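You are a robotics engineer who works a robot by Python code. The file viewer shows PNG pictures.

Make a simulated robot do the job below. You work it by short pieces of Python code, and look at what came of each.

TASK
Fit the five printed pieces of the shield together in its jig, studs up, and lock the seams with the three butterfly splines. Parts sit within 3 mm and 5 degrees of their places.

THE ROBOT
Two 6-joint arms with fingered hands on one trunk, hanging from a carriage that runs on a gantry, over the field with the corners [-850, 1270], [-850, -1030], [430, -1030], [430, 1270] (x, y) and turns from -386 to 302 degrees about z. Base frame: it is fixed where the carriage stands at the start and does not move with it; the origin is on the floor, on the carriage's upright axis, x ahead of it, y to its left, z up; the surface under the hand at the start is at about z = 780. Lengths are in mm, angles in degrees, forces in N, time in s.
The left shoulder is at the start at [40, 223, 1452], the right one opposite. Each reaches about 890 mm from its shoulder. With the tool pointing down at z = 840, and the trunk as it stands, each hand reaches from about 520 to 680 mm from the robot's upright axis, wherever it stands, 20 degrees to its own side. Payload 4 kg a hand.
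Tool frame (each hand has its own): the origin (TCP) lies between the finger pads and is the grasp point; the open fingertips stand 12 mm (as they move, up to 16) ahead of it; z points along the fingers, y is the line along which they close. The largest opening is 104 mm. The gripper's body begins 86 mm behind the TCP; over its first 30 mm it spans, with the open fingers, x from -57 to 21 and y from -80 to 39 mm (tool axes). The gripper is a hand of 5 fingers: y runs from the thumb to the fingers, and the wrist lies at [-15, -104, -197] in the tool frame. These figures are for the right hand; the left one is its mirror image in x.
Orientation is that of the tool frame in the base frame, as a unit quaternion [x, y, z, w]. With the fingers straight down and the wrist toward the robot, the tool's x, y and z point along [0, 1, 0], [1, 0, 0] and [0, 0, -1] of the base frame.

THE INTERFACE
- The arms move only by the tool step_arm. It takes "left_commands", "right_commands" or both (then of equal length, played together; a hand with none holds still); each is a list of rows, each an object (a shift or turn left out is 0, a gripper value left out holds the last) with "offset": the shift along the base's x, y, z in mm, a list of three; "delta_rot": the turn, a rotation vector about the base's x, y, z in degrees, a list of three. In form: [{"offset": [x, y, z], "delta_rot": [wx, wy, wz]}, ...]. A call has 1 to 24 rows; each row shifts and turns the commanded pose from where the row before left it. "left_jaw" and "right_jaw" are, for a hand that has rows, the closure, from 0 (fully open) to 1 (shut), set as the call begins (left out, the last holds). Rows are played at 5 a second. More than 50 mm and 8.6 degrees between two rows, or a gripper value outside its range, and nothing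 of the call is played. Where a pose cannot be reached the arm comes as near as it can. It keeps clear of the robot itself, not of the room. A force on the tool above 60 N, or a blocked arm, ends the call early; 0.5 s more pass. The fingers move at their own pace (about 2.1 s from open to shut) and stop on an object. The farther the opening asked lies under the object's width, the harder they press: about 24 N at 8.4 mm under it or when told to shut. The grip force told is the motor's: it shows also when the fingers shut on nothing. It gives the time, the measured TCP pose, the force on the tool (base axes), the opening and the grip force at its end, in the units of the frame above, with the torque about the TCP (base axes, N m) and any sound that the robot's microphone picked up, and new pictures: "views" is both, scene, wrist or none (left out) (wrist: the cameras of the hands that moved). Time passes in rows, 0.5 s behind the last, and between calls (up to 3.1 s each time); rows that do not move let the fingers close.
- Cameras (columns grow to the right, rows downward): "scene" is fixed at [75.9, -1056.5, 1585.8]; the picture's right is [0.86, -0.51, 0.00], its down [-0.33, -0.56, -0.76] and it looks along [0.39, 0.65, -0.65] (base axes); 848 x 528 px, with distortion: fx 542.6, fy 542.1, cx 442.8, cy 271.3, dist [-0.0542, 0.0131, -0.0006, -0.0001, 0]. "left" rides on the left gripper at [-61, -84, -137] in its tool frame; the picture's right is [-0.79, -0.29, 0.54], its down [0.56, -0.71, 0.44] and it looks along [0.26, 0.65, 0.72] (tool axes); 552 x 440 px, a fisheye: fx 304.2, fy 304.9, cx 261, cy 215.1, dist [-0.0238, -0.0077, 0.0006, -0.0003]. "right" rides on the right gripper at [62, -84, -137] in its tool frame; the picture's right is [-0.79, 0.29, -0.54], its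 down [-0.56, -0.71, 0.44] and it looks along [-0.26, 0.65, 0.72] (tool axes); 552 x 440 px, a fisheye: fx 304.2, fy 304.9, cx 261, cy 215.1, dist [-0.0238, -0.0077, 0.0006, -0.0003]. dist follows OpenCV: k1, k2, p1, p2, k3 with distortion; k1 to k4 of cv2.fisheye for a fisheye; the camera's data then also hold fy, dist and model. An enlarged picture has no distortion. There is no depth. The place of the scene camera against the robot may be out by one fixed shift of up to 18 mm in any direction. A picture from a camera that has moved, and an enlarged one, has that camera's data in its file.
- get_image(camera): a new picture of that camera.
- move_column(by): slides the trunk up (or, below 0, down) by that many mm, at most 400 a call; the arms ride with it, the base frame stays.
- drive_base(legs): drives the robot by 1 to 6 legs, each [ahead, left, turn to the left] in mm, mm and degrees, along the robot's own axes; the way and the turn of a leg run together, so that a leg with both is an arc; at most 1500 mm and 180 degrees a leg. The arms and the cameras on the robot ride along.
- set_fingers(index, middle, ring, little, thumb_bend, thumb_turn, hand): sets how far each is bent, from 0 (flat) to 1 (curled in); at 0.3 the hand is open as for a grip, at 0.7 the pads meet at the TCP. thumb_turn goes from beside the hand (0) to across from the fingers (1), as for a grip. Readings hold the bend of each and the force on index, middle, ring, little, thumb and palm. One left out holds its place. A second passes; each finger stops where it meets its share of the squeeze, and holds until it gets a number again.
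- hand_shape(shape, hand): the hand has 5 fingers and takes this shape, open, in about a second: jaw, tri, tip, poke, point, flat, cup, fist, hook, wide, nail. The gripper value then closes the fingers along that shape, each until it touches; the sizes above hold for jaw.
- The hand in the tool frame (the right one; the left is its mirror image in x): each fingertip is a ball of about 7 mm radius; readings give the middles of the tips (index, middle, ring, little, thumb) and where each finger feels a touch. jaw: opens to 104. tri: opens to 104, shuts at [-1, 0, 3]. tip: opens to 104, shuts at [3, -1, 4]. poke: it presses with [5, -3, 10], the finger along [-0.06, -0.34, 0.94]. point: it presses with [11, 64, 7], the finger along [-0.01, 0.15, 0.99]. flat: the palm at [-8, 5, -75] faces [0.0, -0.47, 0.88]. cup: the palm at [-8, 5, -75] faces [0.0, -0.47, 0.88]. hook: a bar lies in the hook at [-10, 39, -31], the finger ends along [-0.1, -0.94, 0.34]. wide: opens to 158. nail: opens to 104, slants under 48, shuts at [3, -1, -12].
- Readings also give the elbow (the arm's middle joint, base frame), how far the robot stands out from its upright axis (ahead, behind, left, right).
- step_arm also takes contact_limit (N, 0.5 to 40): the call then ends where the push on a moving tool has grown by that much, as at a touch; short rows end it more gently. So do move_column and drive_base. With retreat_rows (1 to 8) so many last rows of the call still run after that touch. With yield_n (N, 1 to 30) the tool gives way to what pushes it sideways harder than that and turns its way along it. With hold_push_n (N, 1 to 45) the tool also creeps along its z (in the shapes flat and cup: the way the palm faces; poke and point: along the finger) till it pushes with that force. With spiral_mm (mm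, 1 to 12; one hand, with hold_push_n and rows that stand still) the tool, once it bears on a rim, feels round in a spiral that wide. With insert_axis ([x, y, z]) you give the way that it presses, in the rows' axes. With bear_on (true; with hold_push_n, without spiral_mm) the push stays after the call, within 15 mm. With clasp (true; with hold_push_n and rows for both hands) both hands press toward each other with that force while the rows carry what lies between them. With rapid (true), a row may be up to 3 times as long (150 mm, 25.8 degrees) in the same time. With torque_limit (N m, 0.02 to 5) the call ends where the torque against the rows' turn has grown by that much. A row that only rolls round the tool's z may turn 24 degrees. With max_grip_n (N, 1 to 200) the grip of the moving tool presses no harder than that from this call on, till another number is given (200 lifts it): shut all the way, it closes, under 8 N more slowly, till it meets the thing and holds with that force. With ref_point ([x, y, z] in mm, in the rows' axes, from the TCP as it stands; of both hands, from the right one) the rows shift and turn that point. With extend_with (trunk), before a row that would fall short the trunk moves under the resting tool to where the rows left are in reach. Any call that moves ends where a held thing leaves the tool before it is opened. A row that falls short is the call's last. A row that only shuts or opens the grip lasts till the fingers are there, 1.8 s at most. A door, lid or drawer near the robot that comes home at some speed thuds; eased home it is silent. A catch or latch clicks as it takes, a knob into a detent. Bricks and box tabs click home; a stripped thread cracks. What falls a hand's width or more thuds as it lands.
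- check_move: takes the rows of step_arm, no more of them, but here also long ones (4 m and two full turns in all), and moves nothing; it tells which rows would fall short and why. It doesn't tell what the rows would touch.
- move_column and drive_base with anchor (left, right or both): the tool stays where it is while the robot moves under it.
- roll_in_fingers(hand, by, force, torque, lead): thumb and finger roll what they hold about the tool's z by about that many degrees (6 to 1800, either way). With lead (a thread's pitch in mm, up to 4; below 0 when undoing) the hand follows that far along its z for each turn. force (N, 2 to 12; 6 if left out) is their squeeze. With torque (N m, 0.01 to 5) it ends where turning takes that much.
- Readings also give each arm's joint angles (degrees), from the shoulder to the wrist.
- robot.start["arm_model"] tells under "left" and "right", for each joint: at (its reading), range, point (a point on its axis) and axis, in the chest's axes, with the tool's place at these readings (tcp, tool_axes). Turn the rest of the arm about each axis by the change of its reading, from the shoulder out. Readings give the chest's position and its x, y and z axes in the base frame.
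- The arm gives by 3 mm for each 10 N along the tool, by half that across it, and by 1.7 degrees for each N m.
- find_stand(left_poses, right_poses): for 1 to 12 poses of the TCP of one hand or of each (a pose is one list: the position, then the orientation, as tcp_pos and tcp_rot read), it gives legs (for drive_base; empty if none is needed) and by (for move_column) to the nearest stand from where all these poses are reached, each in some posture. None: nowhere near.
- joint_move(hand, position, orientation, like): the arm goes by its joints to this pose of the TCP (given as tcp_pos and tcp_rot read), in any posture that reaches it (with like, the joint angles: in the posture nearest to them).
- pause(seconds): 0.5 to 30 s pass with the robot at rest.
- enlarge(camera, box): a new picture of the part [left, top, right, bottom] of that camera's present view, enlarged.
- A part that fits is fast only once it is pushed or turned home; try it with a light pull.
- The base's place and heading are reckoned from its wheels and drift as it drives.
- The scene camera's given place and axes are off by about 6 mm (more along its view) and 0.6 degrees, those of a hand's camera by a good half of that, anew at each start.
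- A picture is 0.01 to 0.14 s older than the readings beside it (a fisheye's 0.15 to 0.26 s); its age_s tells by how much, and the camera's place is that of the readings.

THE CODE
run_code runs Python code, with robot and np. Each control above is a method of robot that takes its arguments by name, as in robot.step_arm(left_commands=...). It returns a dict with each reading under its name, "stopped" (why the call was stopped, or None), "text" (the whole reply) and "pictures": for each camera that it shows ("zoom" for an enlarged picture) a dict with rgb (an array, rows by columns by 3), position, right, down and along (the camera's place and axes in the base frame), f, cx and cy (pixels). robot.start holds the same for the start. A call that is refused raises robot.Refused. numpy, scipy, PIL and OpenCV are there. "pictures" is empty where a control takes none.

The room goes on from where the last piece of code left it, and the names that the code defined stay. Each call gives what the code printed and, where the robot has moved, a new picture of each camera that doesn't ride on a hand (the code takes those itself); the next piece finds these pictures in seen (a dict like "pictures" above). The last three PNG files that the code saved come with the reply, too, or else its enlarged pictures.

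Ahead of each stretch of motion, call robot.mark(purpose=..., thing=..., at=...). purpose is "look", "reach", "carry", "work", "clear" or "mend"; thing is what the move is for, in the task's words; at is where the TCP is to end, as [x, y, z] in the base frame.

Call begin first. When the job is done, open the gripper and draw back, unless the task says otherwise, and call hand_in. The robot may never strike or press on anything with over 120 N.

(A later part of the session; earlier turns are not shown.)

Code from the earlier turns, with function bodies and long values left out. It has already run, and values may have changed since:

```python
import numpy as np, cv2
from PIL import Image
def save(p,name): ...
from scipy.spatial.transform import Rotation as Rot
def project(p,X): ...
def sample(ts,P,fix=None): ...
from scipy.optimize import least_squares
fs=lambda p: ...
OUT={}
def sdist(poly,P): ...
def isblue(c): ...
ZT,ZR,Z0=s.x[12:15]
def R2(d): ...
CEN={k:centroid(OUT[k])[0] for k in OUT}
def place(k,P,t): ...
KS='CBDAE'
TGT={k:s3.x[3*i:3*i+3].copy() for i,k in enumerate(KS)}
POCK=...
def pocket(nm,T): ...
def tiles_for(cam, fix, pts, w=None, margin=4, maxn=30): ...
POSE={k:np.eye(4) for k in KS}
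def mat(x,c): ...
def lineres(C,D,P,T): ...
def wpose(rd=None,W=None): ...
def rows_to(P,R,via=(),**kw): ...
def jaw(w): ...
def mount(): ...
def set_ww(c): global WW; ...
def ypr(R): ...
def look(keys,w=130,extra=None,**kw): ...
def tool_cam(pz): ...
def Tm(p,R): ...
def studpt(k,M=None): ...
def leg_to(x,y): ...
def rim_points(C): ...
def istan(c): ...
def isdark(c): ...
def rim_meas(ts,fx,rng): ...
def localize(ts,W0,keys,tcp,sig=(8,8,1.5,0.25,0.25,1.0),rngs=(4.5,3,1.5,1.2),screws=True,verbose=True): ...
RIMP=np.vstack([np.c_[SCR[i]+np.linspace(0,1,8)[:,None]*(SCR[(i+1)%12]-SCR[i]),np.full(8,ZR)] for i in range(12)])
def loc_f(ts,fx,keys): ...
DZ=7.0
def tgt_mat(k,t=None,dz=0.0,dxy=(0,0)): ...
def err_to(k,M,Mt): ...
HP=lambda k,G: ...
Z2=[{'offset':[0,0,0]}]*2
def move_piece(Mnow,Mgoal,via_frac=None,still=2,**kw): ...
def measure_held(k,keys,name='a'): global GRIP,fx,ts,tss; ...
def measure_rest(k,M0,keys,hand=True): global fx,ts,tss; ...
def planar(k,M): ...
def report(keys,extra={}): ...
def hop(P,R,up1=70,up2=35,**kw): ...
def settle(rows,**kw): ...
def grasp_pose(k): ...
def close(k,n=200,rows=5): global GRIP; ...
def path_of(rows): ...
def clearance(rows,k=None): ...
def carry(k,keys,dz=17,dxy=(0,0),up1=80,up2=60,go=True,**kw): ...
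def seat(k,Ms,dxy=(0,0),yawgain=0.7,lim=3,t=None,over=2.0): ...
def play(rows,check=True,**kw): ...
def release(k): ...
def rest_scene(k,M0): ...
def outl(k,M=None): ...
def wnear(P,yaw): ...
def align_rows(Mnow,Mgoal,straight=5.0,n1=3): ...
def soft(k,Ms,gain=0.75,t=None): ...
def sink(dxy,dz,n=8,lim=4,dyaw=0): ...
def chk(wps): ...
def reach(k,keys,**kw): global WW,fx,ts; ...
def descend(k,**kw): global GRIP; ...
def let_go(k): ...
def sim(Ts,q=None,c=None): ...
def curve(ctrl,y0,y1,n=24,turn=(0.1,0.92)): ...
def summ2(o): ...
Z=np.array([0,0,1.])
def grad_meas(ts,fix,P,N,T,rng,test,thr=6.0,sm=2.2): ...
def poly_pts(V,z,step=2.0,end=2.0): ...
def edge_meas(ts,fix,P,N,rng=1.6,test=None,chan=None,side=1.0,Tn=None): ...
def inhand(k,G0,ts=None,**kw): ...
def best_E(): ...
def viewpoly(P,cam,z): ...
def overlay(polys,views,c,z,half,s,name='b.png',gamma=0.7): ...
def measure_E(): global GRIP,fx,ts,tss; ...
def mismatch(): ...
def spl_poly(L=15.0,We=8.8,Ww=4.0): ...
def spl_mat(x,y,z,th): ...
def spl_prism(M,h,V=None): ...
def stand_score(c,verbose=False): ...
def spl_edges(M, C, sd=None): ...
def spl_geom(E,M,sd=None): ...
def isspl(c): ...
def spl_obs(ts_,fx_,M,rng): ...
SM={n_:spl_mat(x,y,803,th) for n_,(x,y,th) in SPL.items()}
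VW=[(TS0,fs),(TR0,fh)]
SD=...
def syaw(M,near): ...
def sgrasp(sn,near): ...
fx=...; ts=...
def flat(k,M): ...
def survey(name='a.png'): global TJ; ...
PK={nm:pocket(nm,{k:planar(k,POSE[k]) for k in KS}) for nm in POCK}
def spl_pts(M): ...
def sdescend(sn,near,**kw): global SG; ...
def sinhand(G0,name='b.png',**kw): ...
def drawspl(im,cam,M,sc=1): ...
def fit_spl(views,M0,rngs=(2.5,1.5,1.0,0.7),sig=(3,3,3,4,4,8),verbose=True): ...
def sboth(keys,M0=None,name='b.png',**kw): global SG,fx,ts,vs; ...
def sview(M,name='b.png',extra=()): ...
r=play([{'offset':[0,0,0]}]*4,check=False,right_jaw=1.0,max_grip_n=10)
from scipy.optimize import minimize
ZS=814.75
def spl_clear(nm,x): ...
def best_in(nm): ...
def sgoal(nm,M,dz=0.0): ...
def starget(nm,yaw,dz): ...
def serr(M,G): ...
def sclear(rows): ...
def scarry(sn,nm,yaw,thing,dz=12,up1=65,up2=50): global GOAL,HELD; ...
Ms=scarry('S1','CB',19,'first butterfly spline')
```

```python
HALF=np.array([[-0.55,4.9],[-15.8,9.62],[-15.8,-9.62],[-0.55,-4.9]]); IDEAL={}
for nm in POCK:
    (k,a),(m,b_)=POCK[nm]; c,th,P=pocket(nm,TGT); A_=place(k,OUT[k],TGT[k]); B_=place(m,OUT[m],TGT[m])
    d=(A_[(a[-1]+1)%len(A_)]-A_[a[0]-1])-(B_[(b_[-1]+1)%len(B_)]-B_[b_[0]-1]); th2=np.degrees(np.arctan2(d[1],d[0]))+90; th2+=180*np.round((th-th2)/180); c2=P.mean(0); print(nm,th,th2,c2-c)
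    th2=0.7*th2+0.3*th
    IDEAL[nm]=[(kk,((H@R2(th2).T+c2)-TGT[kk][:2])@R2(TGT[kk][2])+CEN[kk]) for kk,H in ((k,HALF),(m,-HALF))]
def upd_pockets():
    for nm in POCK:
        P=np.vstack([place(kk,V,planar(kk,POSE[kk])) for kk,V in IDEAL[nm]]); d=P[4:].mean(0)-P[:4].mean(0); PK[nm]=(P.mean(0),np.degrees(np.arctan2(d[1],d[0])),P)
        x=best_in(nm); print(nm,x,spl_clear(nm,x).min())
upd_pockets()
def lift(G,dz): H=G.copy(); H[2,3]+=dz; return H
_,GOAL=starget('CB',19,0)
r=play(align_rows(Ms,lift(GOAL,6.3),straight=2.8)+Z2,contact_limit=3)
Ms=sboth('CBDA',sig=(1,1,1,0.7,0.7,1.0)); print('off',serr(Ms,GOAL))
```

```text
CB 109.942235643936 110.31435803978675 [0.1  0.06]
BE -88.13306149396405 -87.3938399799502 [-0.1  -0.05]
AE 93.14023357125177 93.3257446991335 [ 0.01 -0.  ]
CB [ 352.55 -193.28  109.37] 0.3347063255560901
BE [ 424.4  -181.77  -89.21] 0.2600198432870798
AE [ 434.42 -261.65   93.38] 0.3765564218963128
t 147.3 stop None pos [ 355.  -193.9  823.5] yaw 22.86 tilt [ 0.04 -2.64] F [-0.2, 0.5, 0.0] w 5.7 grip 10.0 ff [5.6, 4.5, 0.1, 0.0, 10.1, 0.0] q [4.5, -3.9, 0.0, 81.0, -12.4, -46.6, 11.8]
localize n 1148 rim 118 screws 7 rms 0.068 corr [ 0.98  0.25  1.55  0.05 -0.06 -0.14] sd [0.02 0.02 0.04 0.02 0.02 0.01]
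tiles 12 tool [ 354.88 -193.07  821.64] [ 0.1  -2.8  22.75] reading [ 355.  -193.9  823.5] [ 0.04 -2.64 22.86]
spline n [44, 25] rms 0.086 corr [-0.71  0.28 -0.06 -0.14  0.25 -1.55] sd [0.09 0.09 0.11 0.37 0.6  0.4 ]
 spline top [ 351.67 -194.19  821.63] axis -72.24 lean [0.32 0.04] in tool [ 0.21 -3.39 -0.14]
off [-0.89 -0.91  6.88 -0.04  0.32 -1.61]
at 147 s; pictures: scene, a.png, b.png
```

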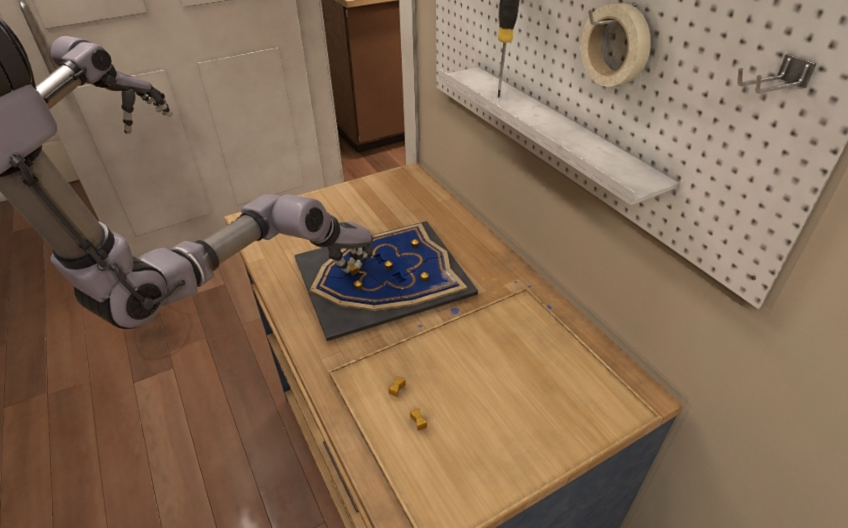

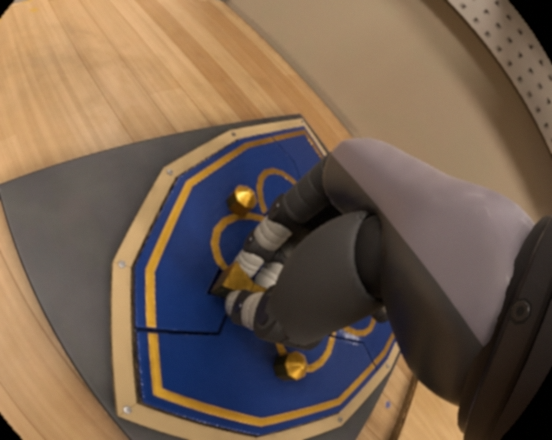

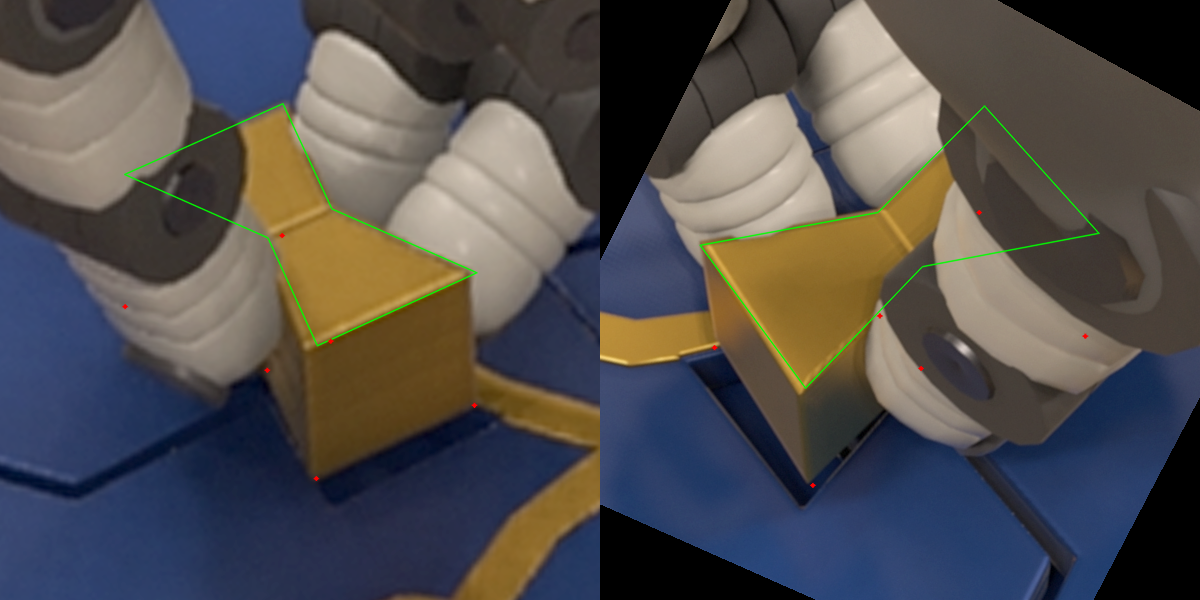

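```python
def spl_edges(M,C,sd=None):
    sd=SD if sd is None else sd; V=spl_poly(*sd[:3]); h=sd[3]; Cl=(np.linalg.inv(M)@np.r_[C,1])[:3]
    nrm=[]; vis=[]
    for i in range(6):
        t=V[(i+1)%6]-V[i]; t/=np.linalg.norm(t); n=np.array([-t[1],t[0],0]); nrm.append(n); d=Cl-np.r_[(V[i]+V[(i+1)%6])/2,-h/2]; vis.append(n@d/np.linalg.norm(d))
    E=[]
    for i in range(6):
        j=(i+1)%6
        if vis[i]<-0.02: E+=[((i,0),(j,0),f,nrm[i]+[0,0,1],1.0,'s') for f in np.linspace(.1,.9,10)]
        elif vis[i]>0.08:
            E+=[((i,0),(j,0),f,nrm[i]-[0,0,1],0.6,'t') for f in np.linspace(.1,.9,10)]
            E+=[((i,1),(j,1),f,nrm[i]-[0,0,1],0.6,'s') for f in np.linspace(.12,.88,8)]
        if j not in (2,5):
            if vis[i]*vis[j]<0 and max(vis[i],vis[j])>0.08: E+=[((j,0),(j,1),f,nrm[i]+nrm[j],1.0,'s') for f in np.linspace(.15,.85,8)]
            elif min(vis[i],vis[j])>0.08: E+=[((j,0),(j,1),f,nrm[i]-nrm[j],0.7,'i') for f in np.linspace(.15,.85,8)]
    return E
def warm(c): return (c[0]>1.45*c[2]+4)
def notblue(c): return c[0]>1.05*c[2]
def spl_obs(ts_,fx_,M,rng):
    C=fx_(ts_[0])['position']; E=spl_edges(M,C); P,T=spl_geom(E,M); D=P-C; N=np.cross(T,D); N/=np.linalg.norm(N,axis=1,keepdims=True)
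    O=np.array([e[3] for e in E],float)@M[:3,:3].T; N*=np.sign((N*O).sum(1))[:,None]; w=np.array([e[4] for e in E]); ty=np.array([e[5] for e in E]); o=np.full(len(E),np.nan)
    tests={'s':(lambda a,b: (isspl(a) and not isspl(b)) or (notblue(a) and a.max()<150 and isblue(b) and a[0]>1.25*a[2]),12,1.8),
           't':(lambda a,b: isspl(a) and notblue(b) and b[2]<95,10,2.2),'i':(lambda a,b: warm(a) and warm(b),6,2.0)}
    for k_,(f,thr,sm) in tests.items():
        m=ty==k_
        if m.any(): o[m]=grad_meas(ts_,fx_,P[m],N[m],T[m],rng,f,thr=thr,sm=sm)
    ok=~np.isnan(o); D=(P+np.nan_to_num(o)[:,None]*N-C)[ok]
    return C,D/np.linalg.norm(D,axis=1,keepdims=True),[e for e,k_ in zip(E,ok) if k_],w[ok]
def edge_report(views,M):
    for t_,f_ in views:
        C,D,E,w=spl_obs(t_,f_,M,0.9); P,T=spl_geom(E,M); N=np.cross(T,P-C); O=np.array([e[3] for e in E],float)@M[:3,:3].T; e_=-lineres(C,D,P,T)*np.sign((N*O).sum(1)); d={}
        for e,v in zip(E,e_): d.setdefault((e[0],e[1],e[5]),[]).append(v)
        print({f'{a[0]}{"tb"[a[1]]}-{b[0]}{"tb"[b[1]]}{ty}':(len(v),round(float(np.median(v)),2)) for (a,b,ty),v in d.items()})
for n_ in SM: edge_report(VW,SM[n_])
M=fit_spl(vs,Ms,sig=(2,2,2,3,3,5),rngs=(1.5,1.2,1.0,0.7)); print(serr(M,GOAL)); edge_report(vs,M); sview(M)
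```

```text
{'0t-1tt': (10, 0.27), '0b-1bs': (8, -0.15), '1t-1bi': (8, -0.08), '1t-2tt': (10, -0.22), '1b-2bs': (8, 0.15), '2t-3tt': (10, -0.02), '2b-3bs': (8, 0.14), '3t-3bs': (8, -0.07), '3t-4ts': (10, 0.19), '4t-5ts': (10, -0.01), '5t-0ts': (10, -0.11), '0t-0bs': (8, -0.03)}
{'0t-1ts': (10, -0.03), '1t-2ts': (10, -0.2), '2t-3ts': (10, 0.02), '4t-4bs': (8, -0.0), '4t-5tt': (10, -0.37), '4b-5bs': (8, 0.09), '5t-0tt': (10, -0.33), '5b-0bs': (8, -0.04), '0t-0bs': (8, 0.09)}
{'0t-1ts': (10, 0.22), '1t-1bs': (8, -0.08), '1t-2tt': (10, 0.37), '1b-2bs': (8, 0.2), '2t-3tt': (9, 0.32), '2b-3bs': (4, 0.21), '3t-3bi': (8, 0.21), '3t-4tt': (10, 0.16), '3b-4bs': (8, -0.11), '4t-4bs': (8, -0.17), '4t-5ts': (9, -0.07), '5t-0ts': (10, 0.21)}
{'0t-1tt': (10, -0.57), '0b-1bs': (8, -0.47), '1t-1bs': (8, 0.02), '1t-2ts': (10, 0.07), '2t-3ts': (10, -0.23), '3t-4ts': (10, -0.02), '4t-4bs': (8, 0.16), '4t-5tt': (10, -0.11), '4b-5bs': (8, -0.07), '5t-0tt': (10, -0.18), '5b-0bs': (8, 0.07), '0t-0bi': (8, 0.02)}
{'0t-1tt': (10, 0.07), '0b-1bs': (8, -0.19), '2t-3tt': (10, -0.15), '2b-3bs': (8, 0.1), '3t-3bs': (8, -0.04), '3t-4ts': (4, 0.02), '4t-5ts': (10, 0.28), '5t-0ts': (3, -0.15), '0t-0bs': (8, -0.08)}
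{'0t-1ts': (10, -0.1), '1t-1bs': (7, 0.04), '1t-2tt': (10, -0.24), '1b-2bs': (6, 0.31), '2t-3ts': (8, 0.01), '3t-3bs': (8, 0.17), '3t-4tt': (10, -0.3), '3b-4bs': (2, -0.19), '4t-4bs': (8, -0.01), '5t-0tt': (10, -0.39), '5b-0bs': (3, 0.2), '0t-0bs': (6, 0.15)}
spline n [65, 44] rms 0.172 corr [-0.2   0.1  -0.04 -0.02 -2.33 -2.34] sd [0.07 0.06 0.09 0.33 0.65 0.3 ]
[-1.09 -0.81  6.84 -0.02 -2.   -3.95]
{'0t-1tt': (10, 0.12), '0b-1bs': (8, 0.21), '1t-1bi': (5, -0.22), '1t-2tt': (10, 0.12), '1b-2bs': (7, 0.33), '3t-4ts': (4, 0.04), '4t-5ts': (10, 0.01), '5t-0ts': (10, 0.11), '0t-0bs': (6, -0.05)}
{'2t-3tt': (7, 0.23), '3t-4tt': (10, -0.01), '3b-4bs': (6, -0.08), '4t-4bs': (6, 0.01), '4t-5ts': (10, 0.01), '5t-0ts': (6, 0.21)}
at 147 s; pictures: b.png
```

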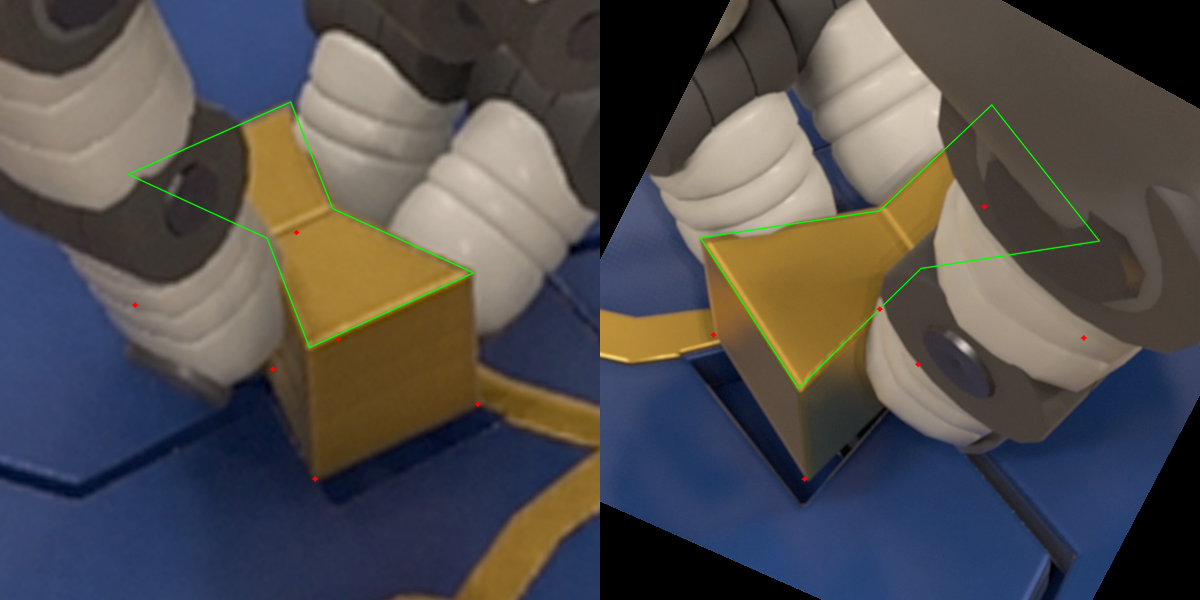

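```python
Ms=M; SG=np.linalg.inv(Tm(*wpose()))@Ms
r=play(align_rows(Ms,lift(GOAL,5.9),straight=0.8)[:3]+[{'offset':[0,0,-0.4]}]*2+Z2,contact_limit=3)
Ms=sboth('CBDA',sig=(1.5,1.5,1,2,2,3),rngs=(1.5,1.2,1.0,0.7)); print('off',serr(Ms,GOAL)); edge_report(vs,Ms)
```

```text
t 148.9 stop None pos [ 355.4 -193.   821.9] yaw 26.66 tilt [-0.01 -0.67] F [-0.1, -0.3, 0.1] w 5.8 grip 10.1 ff [5.8, 4.7, 0.1, 0.2, 10.4, 0.1] q [5.7, -2.6, 0.0, 81.0, -6.3, -49.2, 5.7]
localize n 1125 rim 121 screws 7 rms 0.068 corr [0.09 0.8  2.05 0.04 0.12 0.2 ] sd [0.02 0.02 0.04 0.02 0.02 0.01]
tiles 12 tool [ 355.59 -191.98  820.23] [ 0.07 -0.71 26.7 ] reading [ 355.4 -193.   821.9] [-0.01 -0.67 26.66]
spline n [65, 37] rms 0.181 corr [ 0.25 -0.11 -0.07  0.04  0.24  0.85] sd [0.07 0.07 0.1  0.42 0.66 0.32]
 spline top [ 352.51 -193.35  820.23] axis -69.77 lean [0.31 0.13] in tool [ 0.17 -3.37 -0.04]
off [-0.05 -0.07  5.48 -0.13  0.31  0.87]
{'0t-1tt': (10, 0.12), '0b-1bs': (6, 0.21), '1t-1bi': (6, -0.21), '1t-2tt': (10, 0.19), '1b-2bs': (8, 0.39), '3t-4ts': (2, -0.02), '4t-5ts': (10, 0.08), '5t-0ts': (10, 0.15), '0t-0bs': (7, -0.05)}
{'2t-3tt': (5, 0.28), '3t-4tt': (10, -0.02), '4t-4bs': (4, 0.01), '4t-5ts': (10, -0.01), '5t-0ts': (6, 0.19)}
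at 149 s; pictures: scene, a.png, b.png
```

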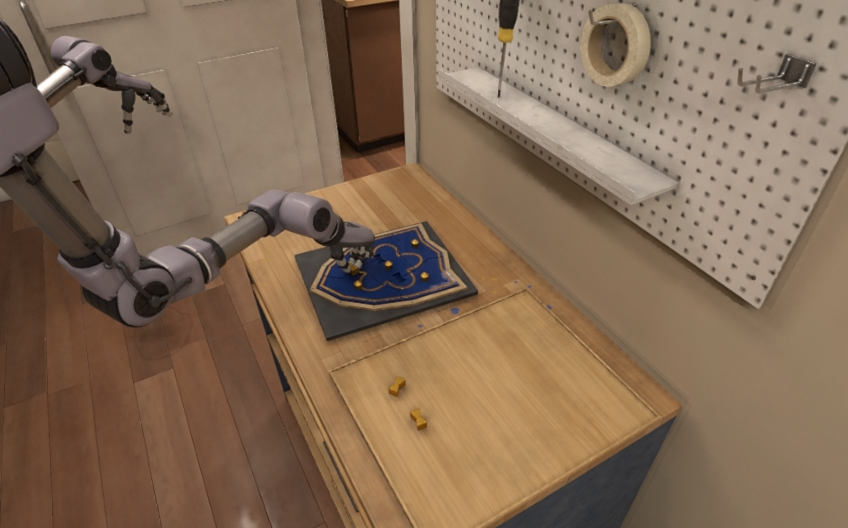

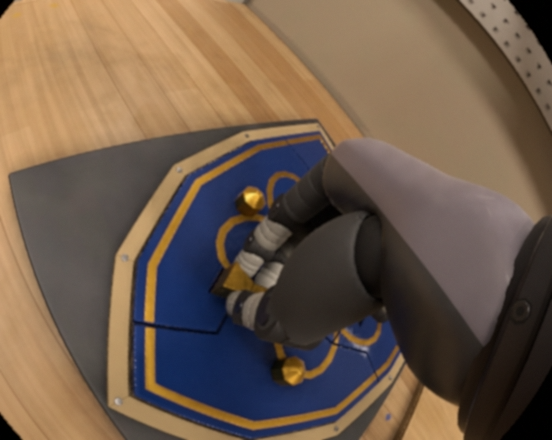

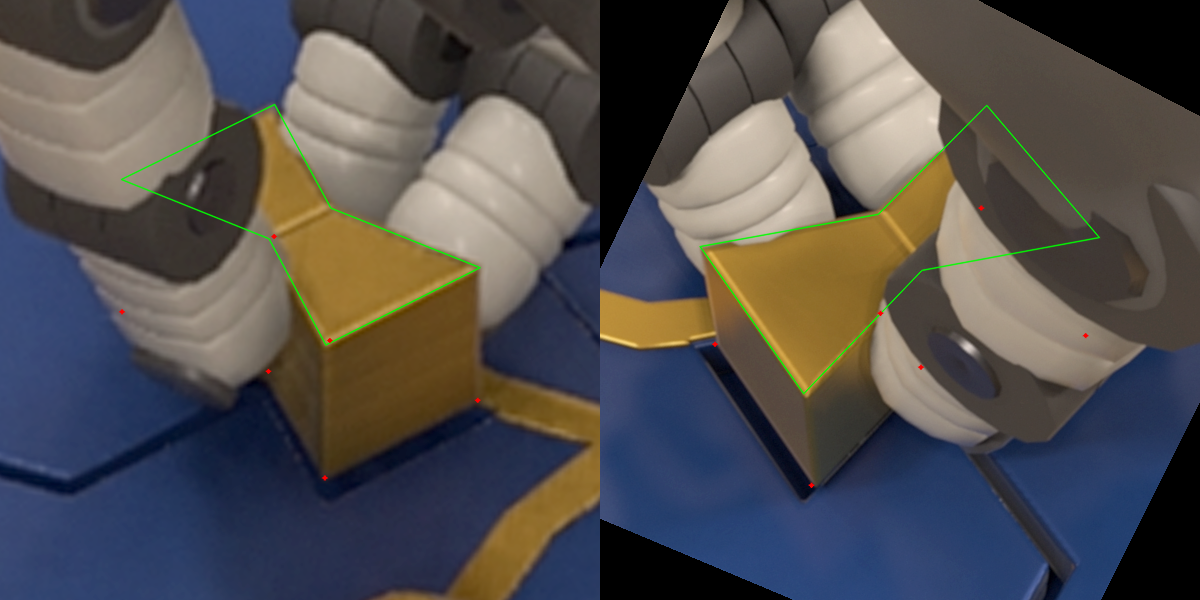

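```python
robot.mark(purpose='work',thing='first butterfly spline',at=[355,-193,816])
r=sink((0.05,0.05),5.5,n=7,lim=4,dyaw=-0.4); print(r.get('right_touch'))
Ms=sboth('CBDA',sig=(1.5,1.5,1,2,2,3),rngs=(1.5,1.2,1.0,0.7)); print('off',serr(Ms,GOAL)); edge_report(vs,Ms)
```

```text
t 150.6 stop stopped in row 6 (right hand): the force on the tool changed by as much as was asked; the commanded pose now lies on the row's line, as far along as the tool got pos [ 356.7 -193.7  820. ] yaw 26.15 tilt [ 0.05 -0.57] F [0.6, 0.1, 1.4] w 5.7 grip 10.2 ff [5.5, 4.7, 0.1, 0.0, 10.6, 0.0] q [5.9, -2.6, 0.0, 80.5, -6.8, -48.9, 6.4]
t 151.1 stop None pos [ 356.7 -193.8  820. ] yaw 26.15 tilt [ 0.05 -0.57] F [-0.1, -0.4, 1.1] w 5.7 grip 10.4 ff [5.7, 4.7, 0.0, 0.0, 10.6, 0.1] q [5.9, -2.6, 0.0, 80.5, -6.8, -48.9, 6.4]
[[8.3, 4.1, 3.6], [-11.7, 3.0, 4.1], None, None, [0.3, -8.2, 3.4]]
localize n 1126 rim 121 screws 7 rms 0.118 corr [-1.09  0.09  1.68  0.13  0.28  0.06] sd [0.02 0.02 0.05 0.02 0.02 0.01]
tiles 12 tool [ 355.99 -192.29  819.87] [ 0.3  -0.53 26.28] reading [ 356.7 -193.8  820. ] [ 0.05 -0.57 26.15]
spline n [67, 41] rms 0.130 corr [ 1.02 -0.43 -0.28  0.57  2.5   3.45] sd [0.07 0.07 0.09 0.42 0.58 0.3 ]
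 spline top [ 353.92 -194.06  819.6 ] axis -66.77 lean [ 3.02 -0.56] in tool [-0.67 -2.64  0.24]
off [ 1.37 -0.78  4.85  0.66  3.    3.9 ]
{'0t-1tt': (10, 0.12), '0b-1bs': (8, 0.07), '1t-1bi': (7, -0.1), '1t-2tt': (10, 0.06), '1b-2bs': (7, 0.24), '3t-4ts': (1, 0.03), '4t-5ts': (10, 0.1), '5t-0ts': (10, 0.15), '0t-0bs': (6, 0.15)}
{'2t-3tt': (7, 0.19), '2b-3bs': (3, 0.53), '3t-3bi': (1, -0.14), '3t-4tt': (10, -0.01), '3b-4bs': (2, 0.03), '4t-4bs': (4, 0.04), '4t-5ts': (10, 0.0), '5t-0ts': (6, 0.09)}
at 151 s; pictures: scene, a.png, b.png
```

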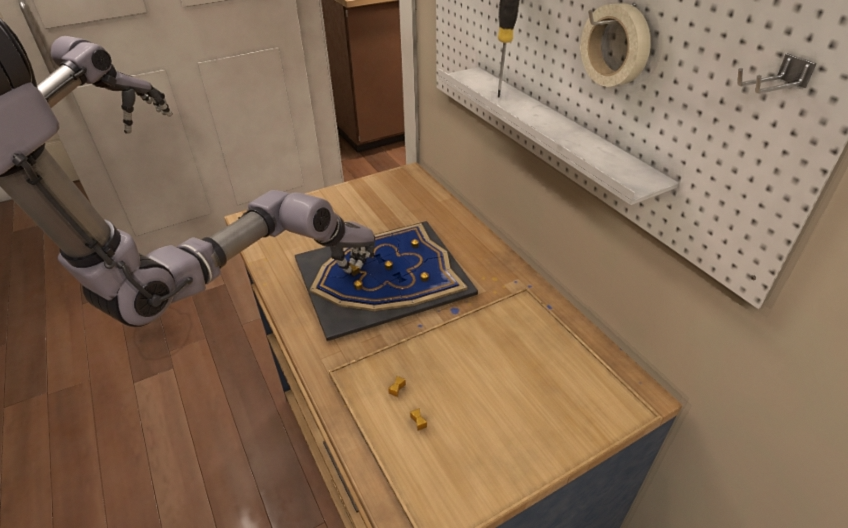

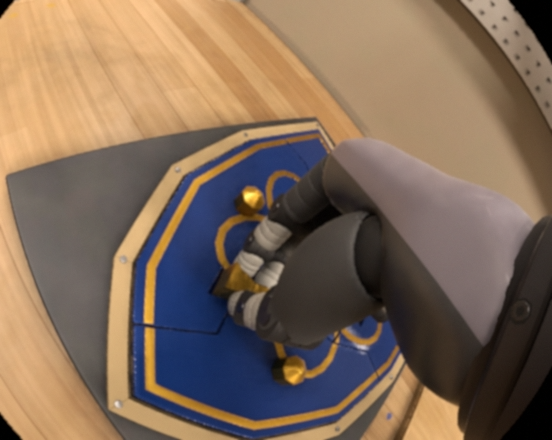

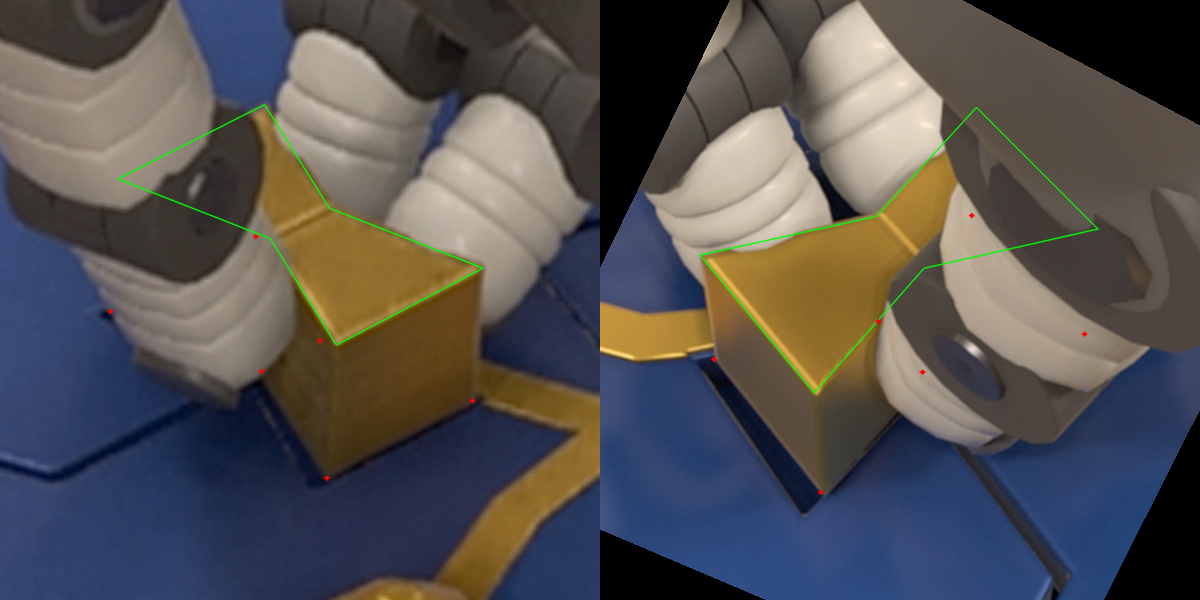

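```python
robot.mark(purpose='mend',thing='first butterfly spline',at=[355,-192,821])
r=play([{'offset':[-0.1,0.15,0.55]}]*3+[{'offset':[0,0,0]}]*4,check=False,max_grip_n=200); print(r['right_fingertips'],r.get('right_touch'))
survey(); upd_pockets(); _,GOAL=starget('CB',22,0)
Ms=sboth('CBDA',sig=(1.5,1.5,1,3,3,4),rngs=(2,1.5,1.2,1.0,0.7)); print('off',serr(Ms,GOAL)); edge_report(vs,Ms)
```

```text
t 152.5 stop None pos [ 355.5 -192.7  821.3] yaw 26.15 tilt [ 0.09 -0.73] F [0.1, 0.3, 0.9] w 4.2 grip 24.1 ff [12.4, 10.6, 0.0, 0.1, 23.3, 0.1] q [5.8, -2.7, 0.0, 80.8, -6.9, -49.2, 6.4]
[[6.4, 8.3, 2.9], [-9.7, 7.3, 3.1], [-27.1, -4.0, -64.8], [-43.4, -8.0, -70.4], [-0.3, -11.4, 2.7]] [[7.4, 4.2, 4.0], [-10.8, 3.1, 3.1], None, None, [0.0, -7.8, 3.3]]
C [ 0.55  0.21 -0.05]
B [ 0.16  0.5  -0.12]
D [0.16 0.41 0.08]
A [ 0.25 -0.22  0.07]
E [0.13 0.32 0.5 ]
CB centre [ 352.79 -193.04] axis 110.51 halves apart: along 0.55 across 0.34
BE centre [ 424.88 -181.59] axis -88.52 halves apart: along 0.16 across -0.26
AE centre [ 434.51 -261.63] axis 92.88 halves apart: along 0.62 across -0.22
CB [ 352.89 -192.98  110.8 ] 0.38632138918857095
BE [ 424.77 -181.66  -88.03] 0.4347670508423445
AE [ 434.53 -261.62   92.97] 0.373353873143683
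localize n 1118 rim 114 screws 7 rms 0.071 corr [ 1.19 -0.24 -0.82 -0.31 -0.02 -0.17] sd [0.02 0.02 0.04 0.02 0.02 0.01]
tiles 12 tool [ 355.84 -191.42  820.45] [ 0.09 -0.72 26.2 ] reading [ 355.5 -192.7  821.3] [ 0.09 -0.73 26.15]
spline n [61, 32] rms 0.101 corr [-0.11  0.52  0.28 -0.37 -1.31 -2.85] sd [0.08 0.07 0.1  0.44 0.64 0.34]
 spline top [ 353.65 -192.67  820.46] axis -69.68 lean [ 1.5  -0.09] in tool [-0.16 -2.51 -0.04]
off [ 0.76  0.31  5.71  0.09  1.5  -0.48]
{'0t-1tt': (10, -0.03), '0b-1bs': (8, 0.11), '1t-1bi': (7, -0.03), '1t-2tt': (7, 0.16), '1b-2bs': (7, 0.36), '3t-4ts': (1, -0.01), '4t-5ts': (5, -0.01), '5t-0ts': (10, 0.01), '0t-0bs': (7, 0.14)}
{'2t-3tt': (7, 0.41), '3t-4tt': (9, -0.01), '4t-4bs': (5, 0.01), '4t-5ts': (6, 0.12), '5t-0ts': (6, 0.22)}
at 153 s; pictures: scene, a.png, b.png
```

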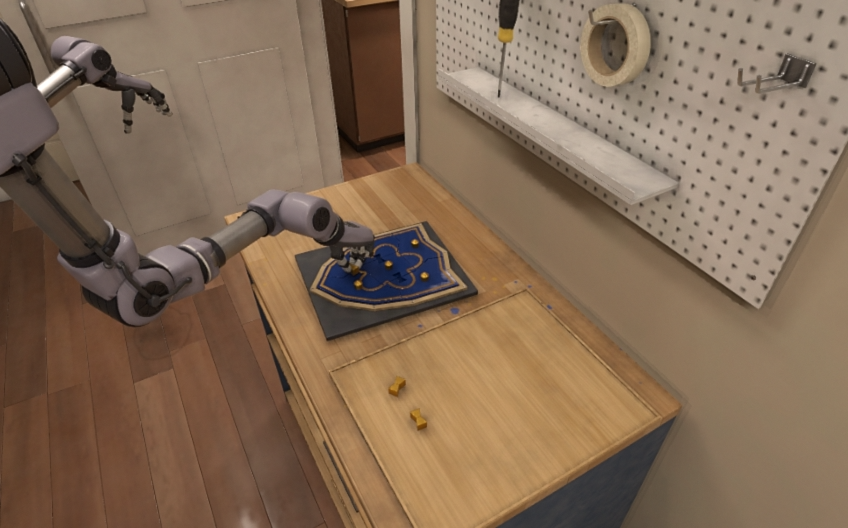

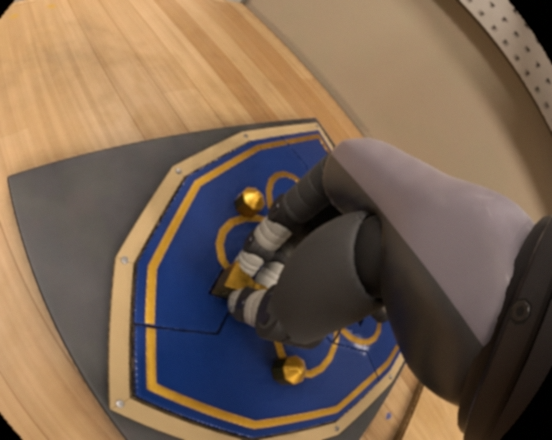

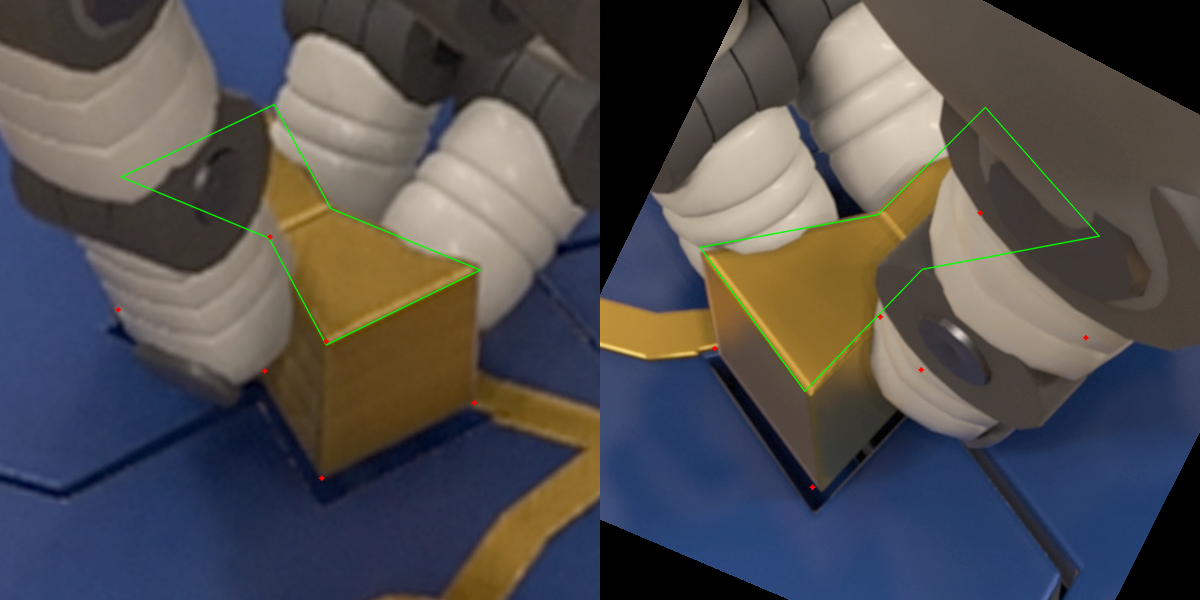

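```python
def sbig(M,name='b.png',s_=16,n=680,dz=9,draw=True,gam=0.6,extra=()):
    ims=[]
    for t_,f_ in vs:
        c=f_(t_[0]); ctr=M[:3,3]-[0,0,dz]; d=ctr-c['position']; L=np.linalg.norm(d); d/=L; rt=np.cross(d,[0,0,1]); rt/=np.linalg.norm(rt); dn=np.cross(d,rt)
        u=(np.arange(n)-(n-1)/2)/s_; Q=ctr+u[None,:,None]*rt+u[:,None,None]*dn; im=(255*(sample(t_,Q,f_)/255.)**gam).astype(np.uint8)
        cam={'position':c['position'],'right':rt,'down':dn,'along':d,'f':L*s_,'cx':(n-1)/2,'cy':(n-1)/2}
        if draw:
            for P in spl_prism(M,SD[3],spl_poly(*SD[:3])):
                for v in project(cam,P): cv2.circle(im,tuple((v*16).astype(int)),32,(255,0,0),-1,cv2.LINE_AA,4)
        for P in extra:
            for v in project(cam,P): cv2.circle(im,tuple((v*16).astype(int)),32,(0,255,255),-1,cv2.LINE_AA,4)
        ims.append(im)
    Image.fromarray(np.hstack(ims)).save(name)
sbig(Ms,extra=[np.c_[PK['CB'][2],np.full(8,ZT+DZ-0.55)]],dz=12)
```

```text
at 153 s; pictures: b.png
```

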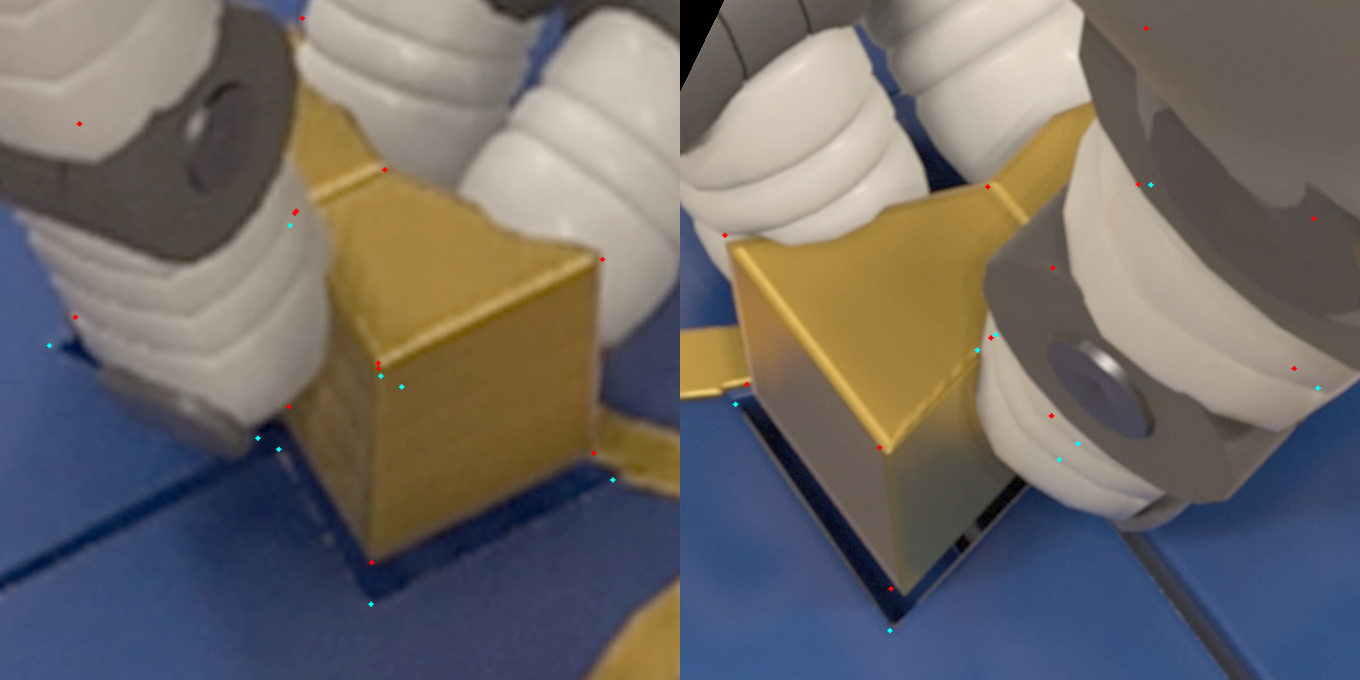

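```python
def bigcams(M,s_=16,n=680,dz=12):
    cams=[]
    for t_,f_ in vs:
        c=f_(t_[0]); ctr=M[:3,3]-[0,0,dz]; d=ctr-c['position']; L=np.linalg.norm(d); d/=L; rt=np.cross(d,[0,0,1]); rt/=np.linalg.norm(rt); dn=np.cross(d,rt)
        cams.append({'position':c['position'],'right':rt,'down':dn,'along':d,'f':L*s_,'cx':(n-1)/2+n*len(cams),'cy':(n-1)/2})
    return cams
def corner_fit(M,picks,sd=(14.85,8.7,3.65,15.6)):
    cams=bigcams(M); V=np.vstack(spl_prism(np.eye(4),sd[3],spl_poly(*sd[:3]))); obs=[]
    for near,uv in picks:
        c=cams[int(near[0]>680)]; i=np.argmin(np.linalg.norm(project(c,V@M[:3,:3].T+M[:3,3])-near,axis=1)) if len(near)==2 else None; obs.append((c,V[i],np.array(uv,float)))
    c0=M[:3,3].copy()
    def rs(x):
        T=mat(x,c0)@M; return np.concatenate([(project(c,T[:3,:3]@v+T[:3,3])-uv)/3 for c,v,uv in obs]+[x/np.array([2,2,2,3,3,4])])
    s=least_squares(rs,np.zeros(6)); print('corner fit',s.x,'res px',(s.fun[:-6]*3).round(0)); return mat(s.x,c0)@M
M=corner_fit(Ms,[((725,235),(729,240)),((879,447),(888,451)),((891,589),(905,594)),((746,384),(752,392)),((988,187),(991,183)),((378,362),(381,366)),((371,562),(372,562)),((602,259),(598,255)),((594,453),(594,453)),((385,170),(384,166))])
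print(serr(M,GOAL),'foot',(M@[0,0,-16.7,1])[:3]-(GOAL@[0,0,-16.7,1])[:3])
```

```text
corner fit [-0.19 -0.19  0.12 -0.76 -0.07  0.91] res px [ 2.  3. -1. -2. -3. -5.  4. -1. -2.  4. -3. -1.  4. -2.  1.  0. -3. -2. -1.  3.]
[ 0.57  0.12  5.84 -0.68  1.43  0.43] foot [ 0.16 -0.08  5.84]
at 153 s; pictures: none, as the robot has not moved
```

```python
Ms=M; SG=np.linalg.inv(Tm(*wpose()))@Ms
robot.mark(purpose='work',thing='first butterfly spline',at=[355,-192,816])
r=sink((-0.25,0.45),6.3,n=8,lim=4); print(r.get('right_touch'))
Ms=sboth('CBDA',sig=(1.5,1.5,1,2,2,3),rngs=(1.5,1.2,1.0,0.7)); print('off',serr(Ms,GOAL))
sbig(Ms,extra=[np.c_[PK['CB'][2],np.full(8,ZT+DZ-0.55)]],dz=12)
```

```text
t 155.1 stop stopped in row 10 (right hand): the force on the tool changed by as much as was asked; the commanded pose now lies on the row's line, as far along as the tool got pos [ 354.9 -191.9  817.5] yaw 26.15 tilt [ 0.05 -0.57] F [1.0, -0.8, 0.8] w 3.8 grip 24.3 ff [13.1, 10.7, 0.0, 0.0, 23.8, 0.1] q [5.9, -2.8, 0.0, 79.9, -7.1, -48.4, 6.6]
t 155.6 stop None pos [ 355.1 -192.   817.5] yaw 26.15 tilt [ 0.09 -0.73] F [-0.6, 0.2, 0.9] w 3.8 grip 23.9 ff [12.7, 10.8, 0.0, 0.0, 23.8, 0.0] q [5.9, -2.8, 0.0, 79.8, -7.1, -48.3, 6.6]
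[[7.8, 4.2, 4.4], [-10.3, 3.1, 3.1], None, None, [0.0, -8.6, 3.4]]
localize n 1103 rim 117 screws 7 rms 0.090 corr [-0.43  0.63  0.08 -0.09  0.13 -0.1 ] sd [0.02 0.02 0.04 0.02 0.02 0.01]
tiles 12 tool [ 355.58 -190.75  816.1 ] [ 0.09 -0.64 26.21] reading [ 355.1 -192.   817.5] [ 0.09 -0.73 26.15]
spline n [58, 47] rms 0.164 corr [ 0.01  0.1   0.14  0.65  1.24 -0.02] sd [0.08 0.08 0.11 0.4  0.58 0.32]
 spline top [ 353.22 -192.09  816.38] axis -68.79 lean [2.74 0.03] in tool [-0.16 -2.7  -0.3 ]
off [ 0.33  0.89  1.63 -0.02  2.74  0.43]
at 156 s; pictures: scene, a.png, b.png
```

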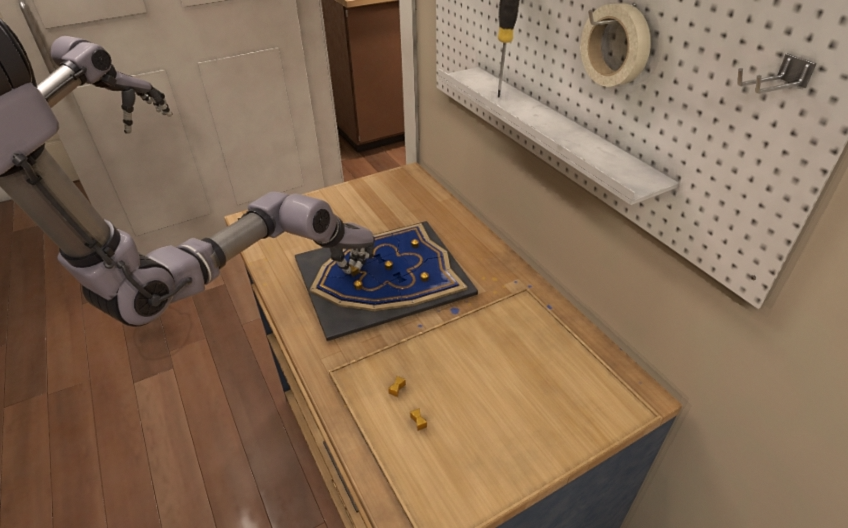

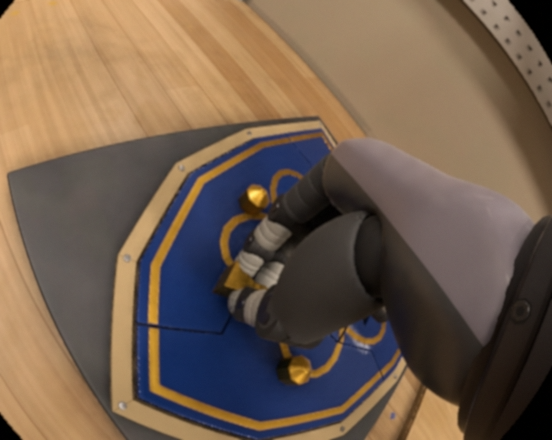

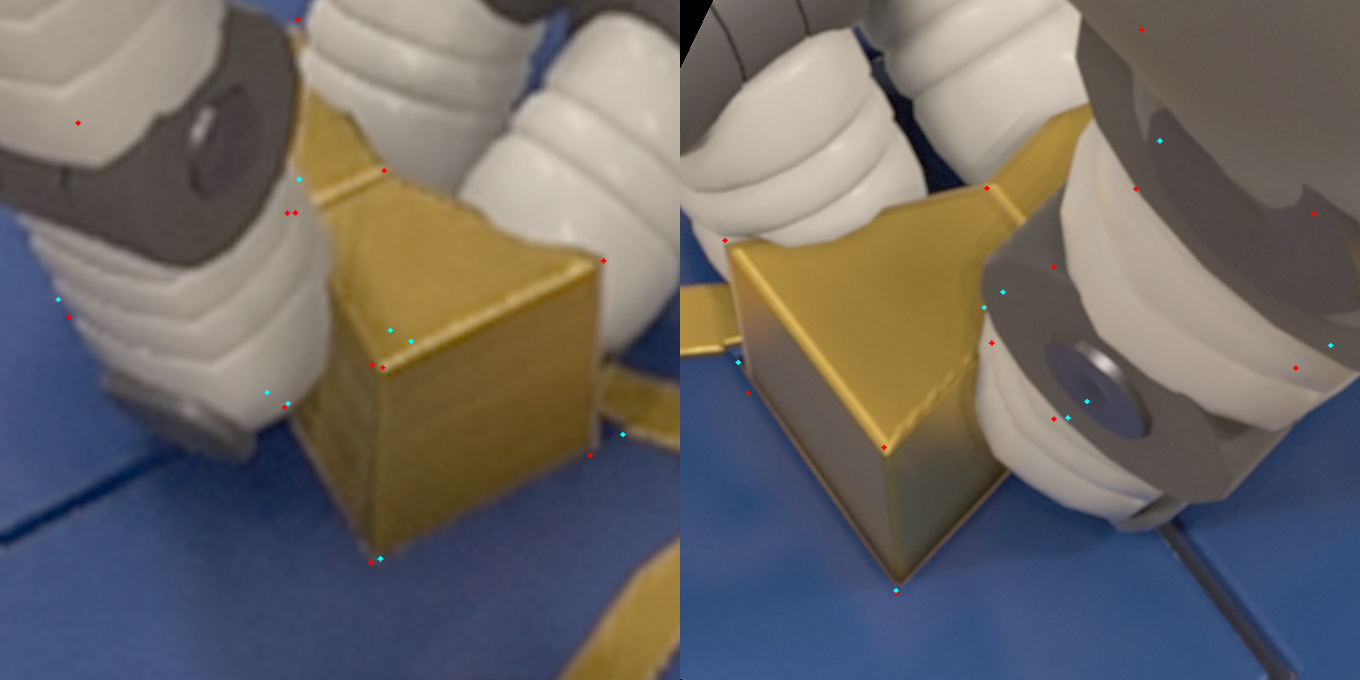

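```python
p,_=wpose(); robot.mark(purpose='clear',thing='first butterfly spline',at=(p+[0,0,25]).round(0).tolist())
r=play([{'offset':[0,0,0]}]*3,check=False,max_grip_n=2)
r=play([{'offset':[0,0,0]}]*2+[{'offset':[0,0,0.4]}]*2,check=False,right_jaw=jaw(30))
Ms=sboth('CBDA',GOAL,sig=(1.5,1.5,1.5,2,2,3),rngs=(2,1.5,1.2,1.0,0.7)); print('off',serr(Ms,GOAL))
sbig(Ms,extra=[np.c_[PK['CB'][2],np.full(8,ZT+DZ-0.55)]],dz=8)
```

```text
t 156.6 stop None pos [ 356.2 -191.3  818. ] yaw 26.15 tilt [ 0.09 -0.73] F [0.3, 0.1, 0.9] w 5.6 grip 3.2 ff [3.4, 2.4, 0.1, 0.1, 6.9, 0.0] q [5.9, -2.8, 0.0, 79.9, -7.1, -48.4, 6.6]
t 158.9 stop None pos [ 356.  -191.2  817.7] yaw 26.15 tilt [ 0.05 -0.57] F [0.4, -0.1, 1.4] w 29.5 grip 0.0 ff [0.1, 0.0, 0.0, 0.1, 0.5, 0.1] q [6.0, -2.8, 0.0, 79.8, -7.0, -48.4, 6.5]
localize n 1084 rim 117 screws 7 rms 0.153 corr [-1.58  0.39  0.71 -0.28  0.05 -0.14] sd [0.03 0.03 0.06 0.02 0.03 0.02]
tiles 13 tool [ 354.74 -190.95  816.4 ] [-0.12 -0.6  26.18] reading [ 356.  -191.2  817.7] [ 0.05 -0.57 26.15]
spline n [57, 67] rms 0.145 corr [ 0.31  0.68 -1.03  1.39 -3.62 -1.9 ] sd [0.07 0.07 0.09 0.32 0.42 0.27]
 spline top [ 353.2  -192.3   813.72] axis -71.09 lean [-3.63 -1.33] in tool [-0.52 -2.    2.66]
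off [ 0.31  0.68 -1.03  1.39 -3.62 -1.9 ]
at 159 s; pictures: scene, a.png, b.png
```

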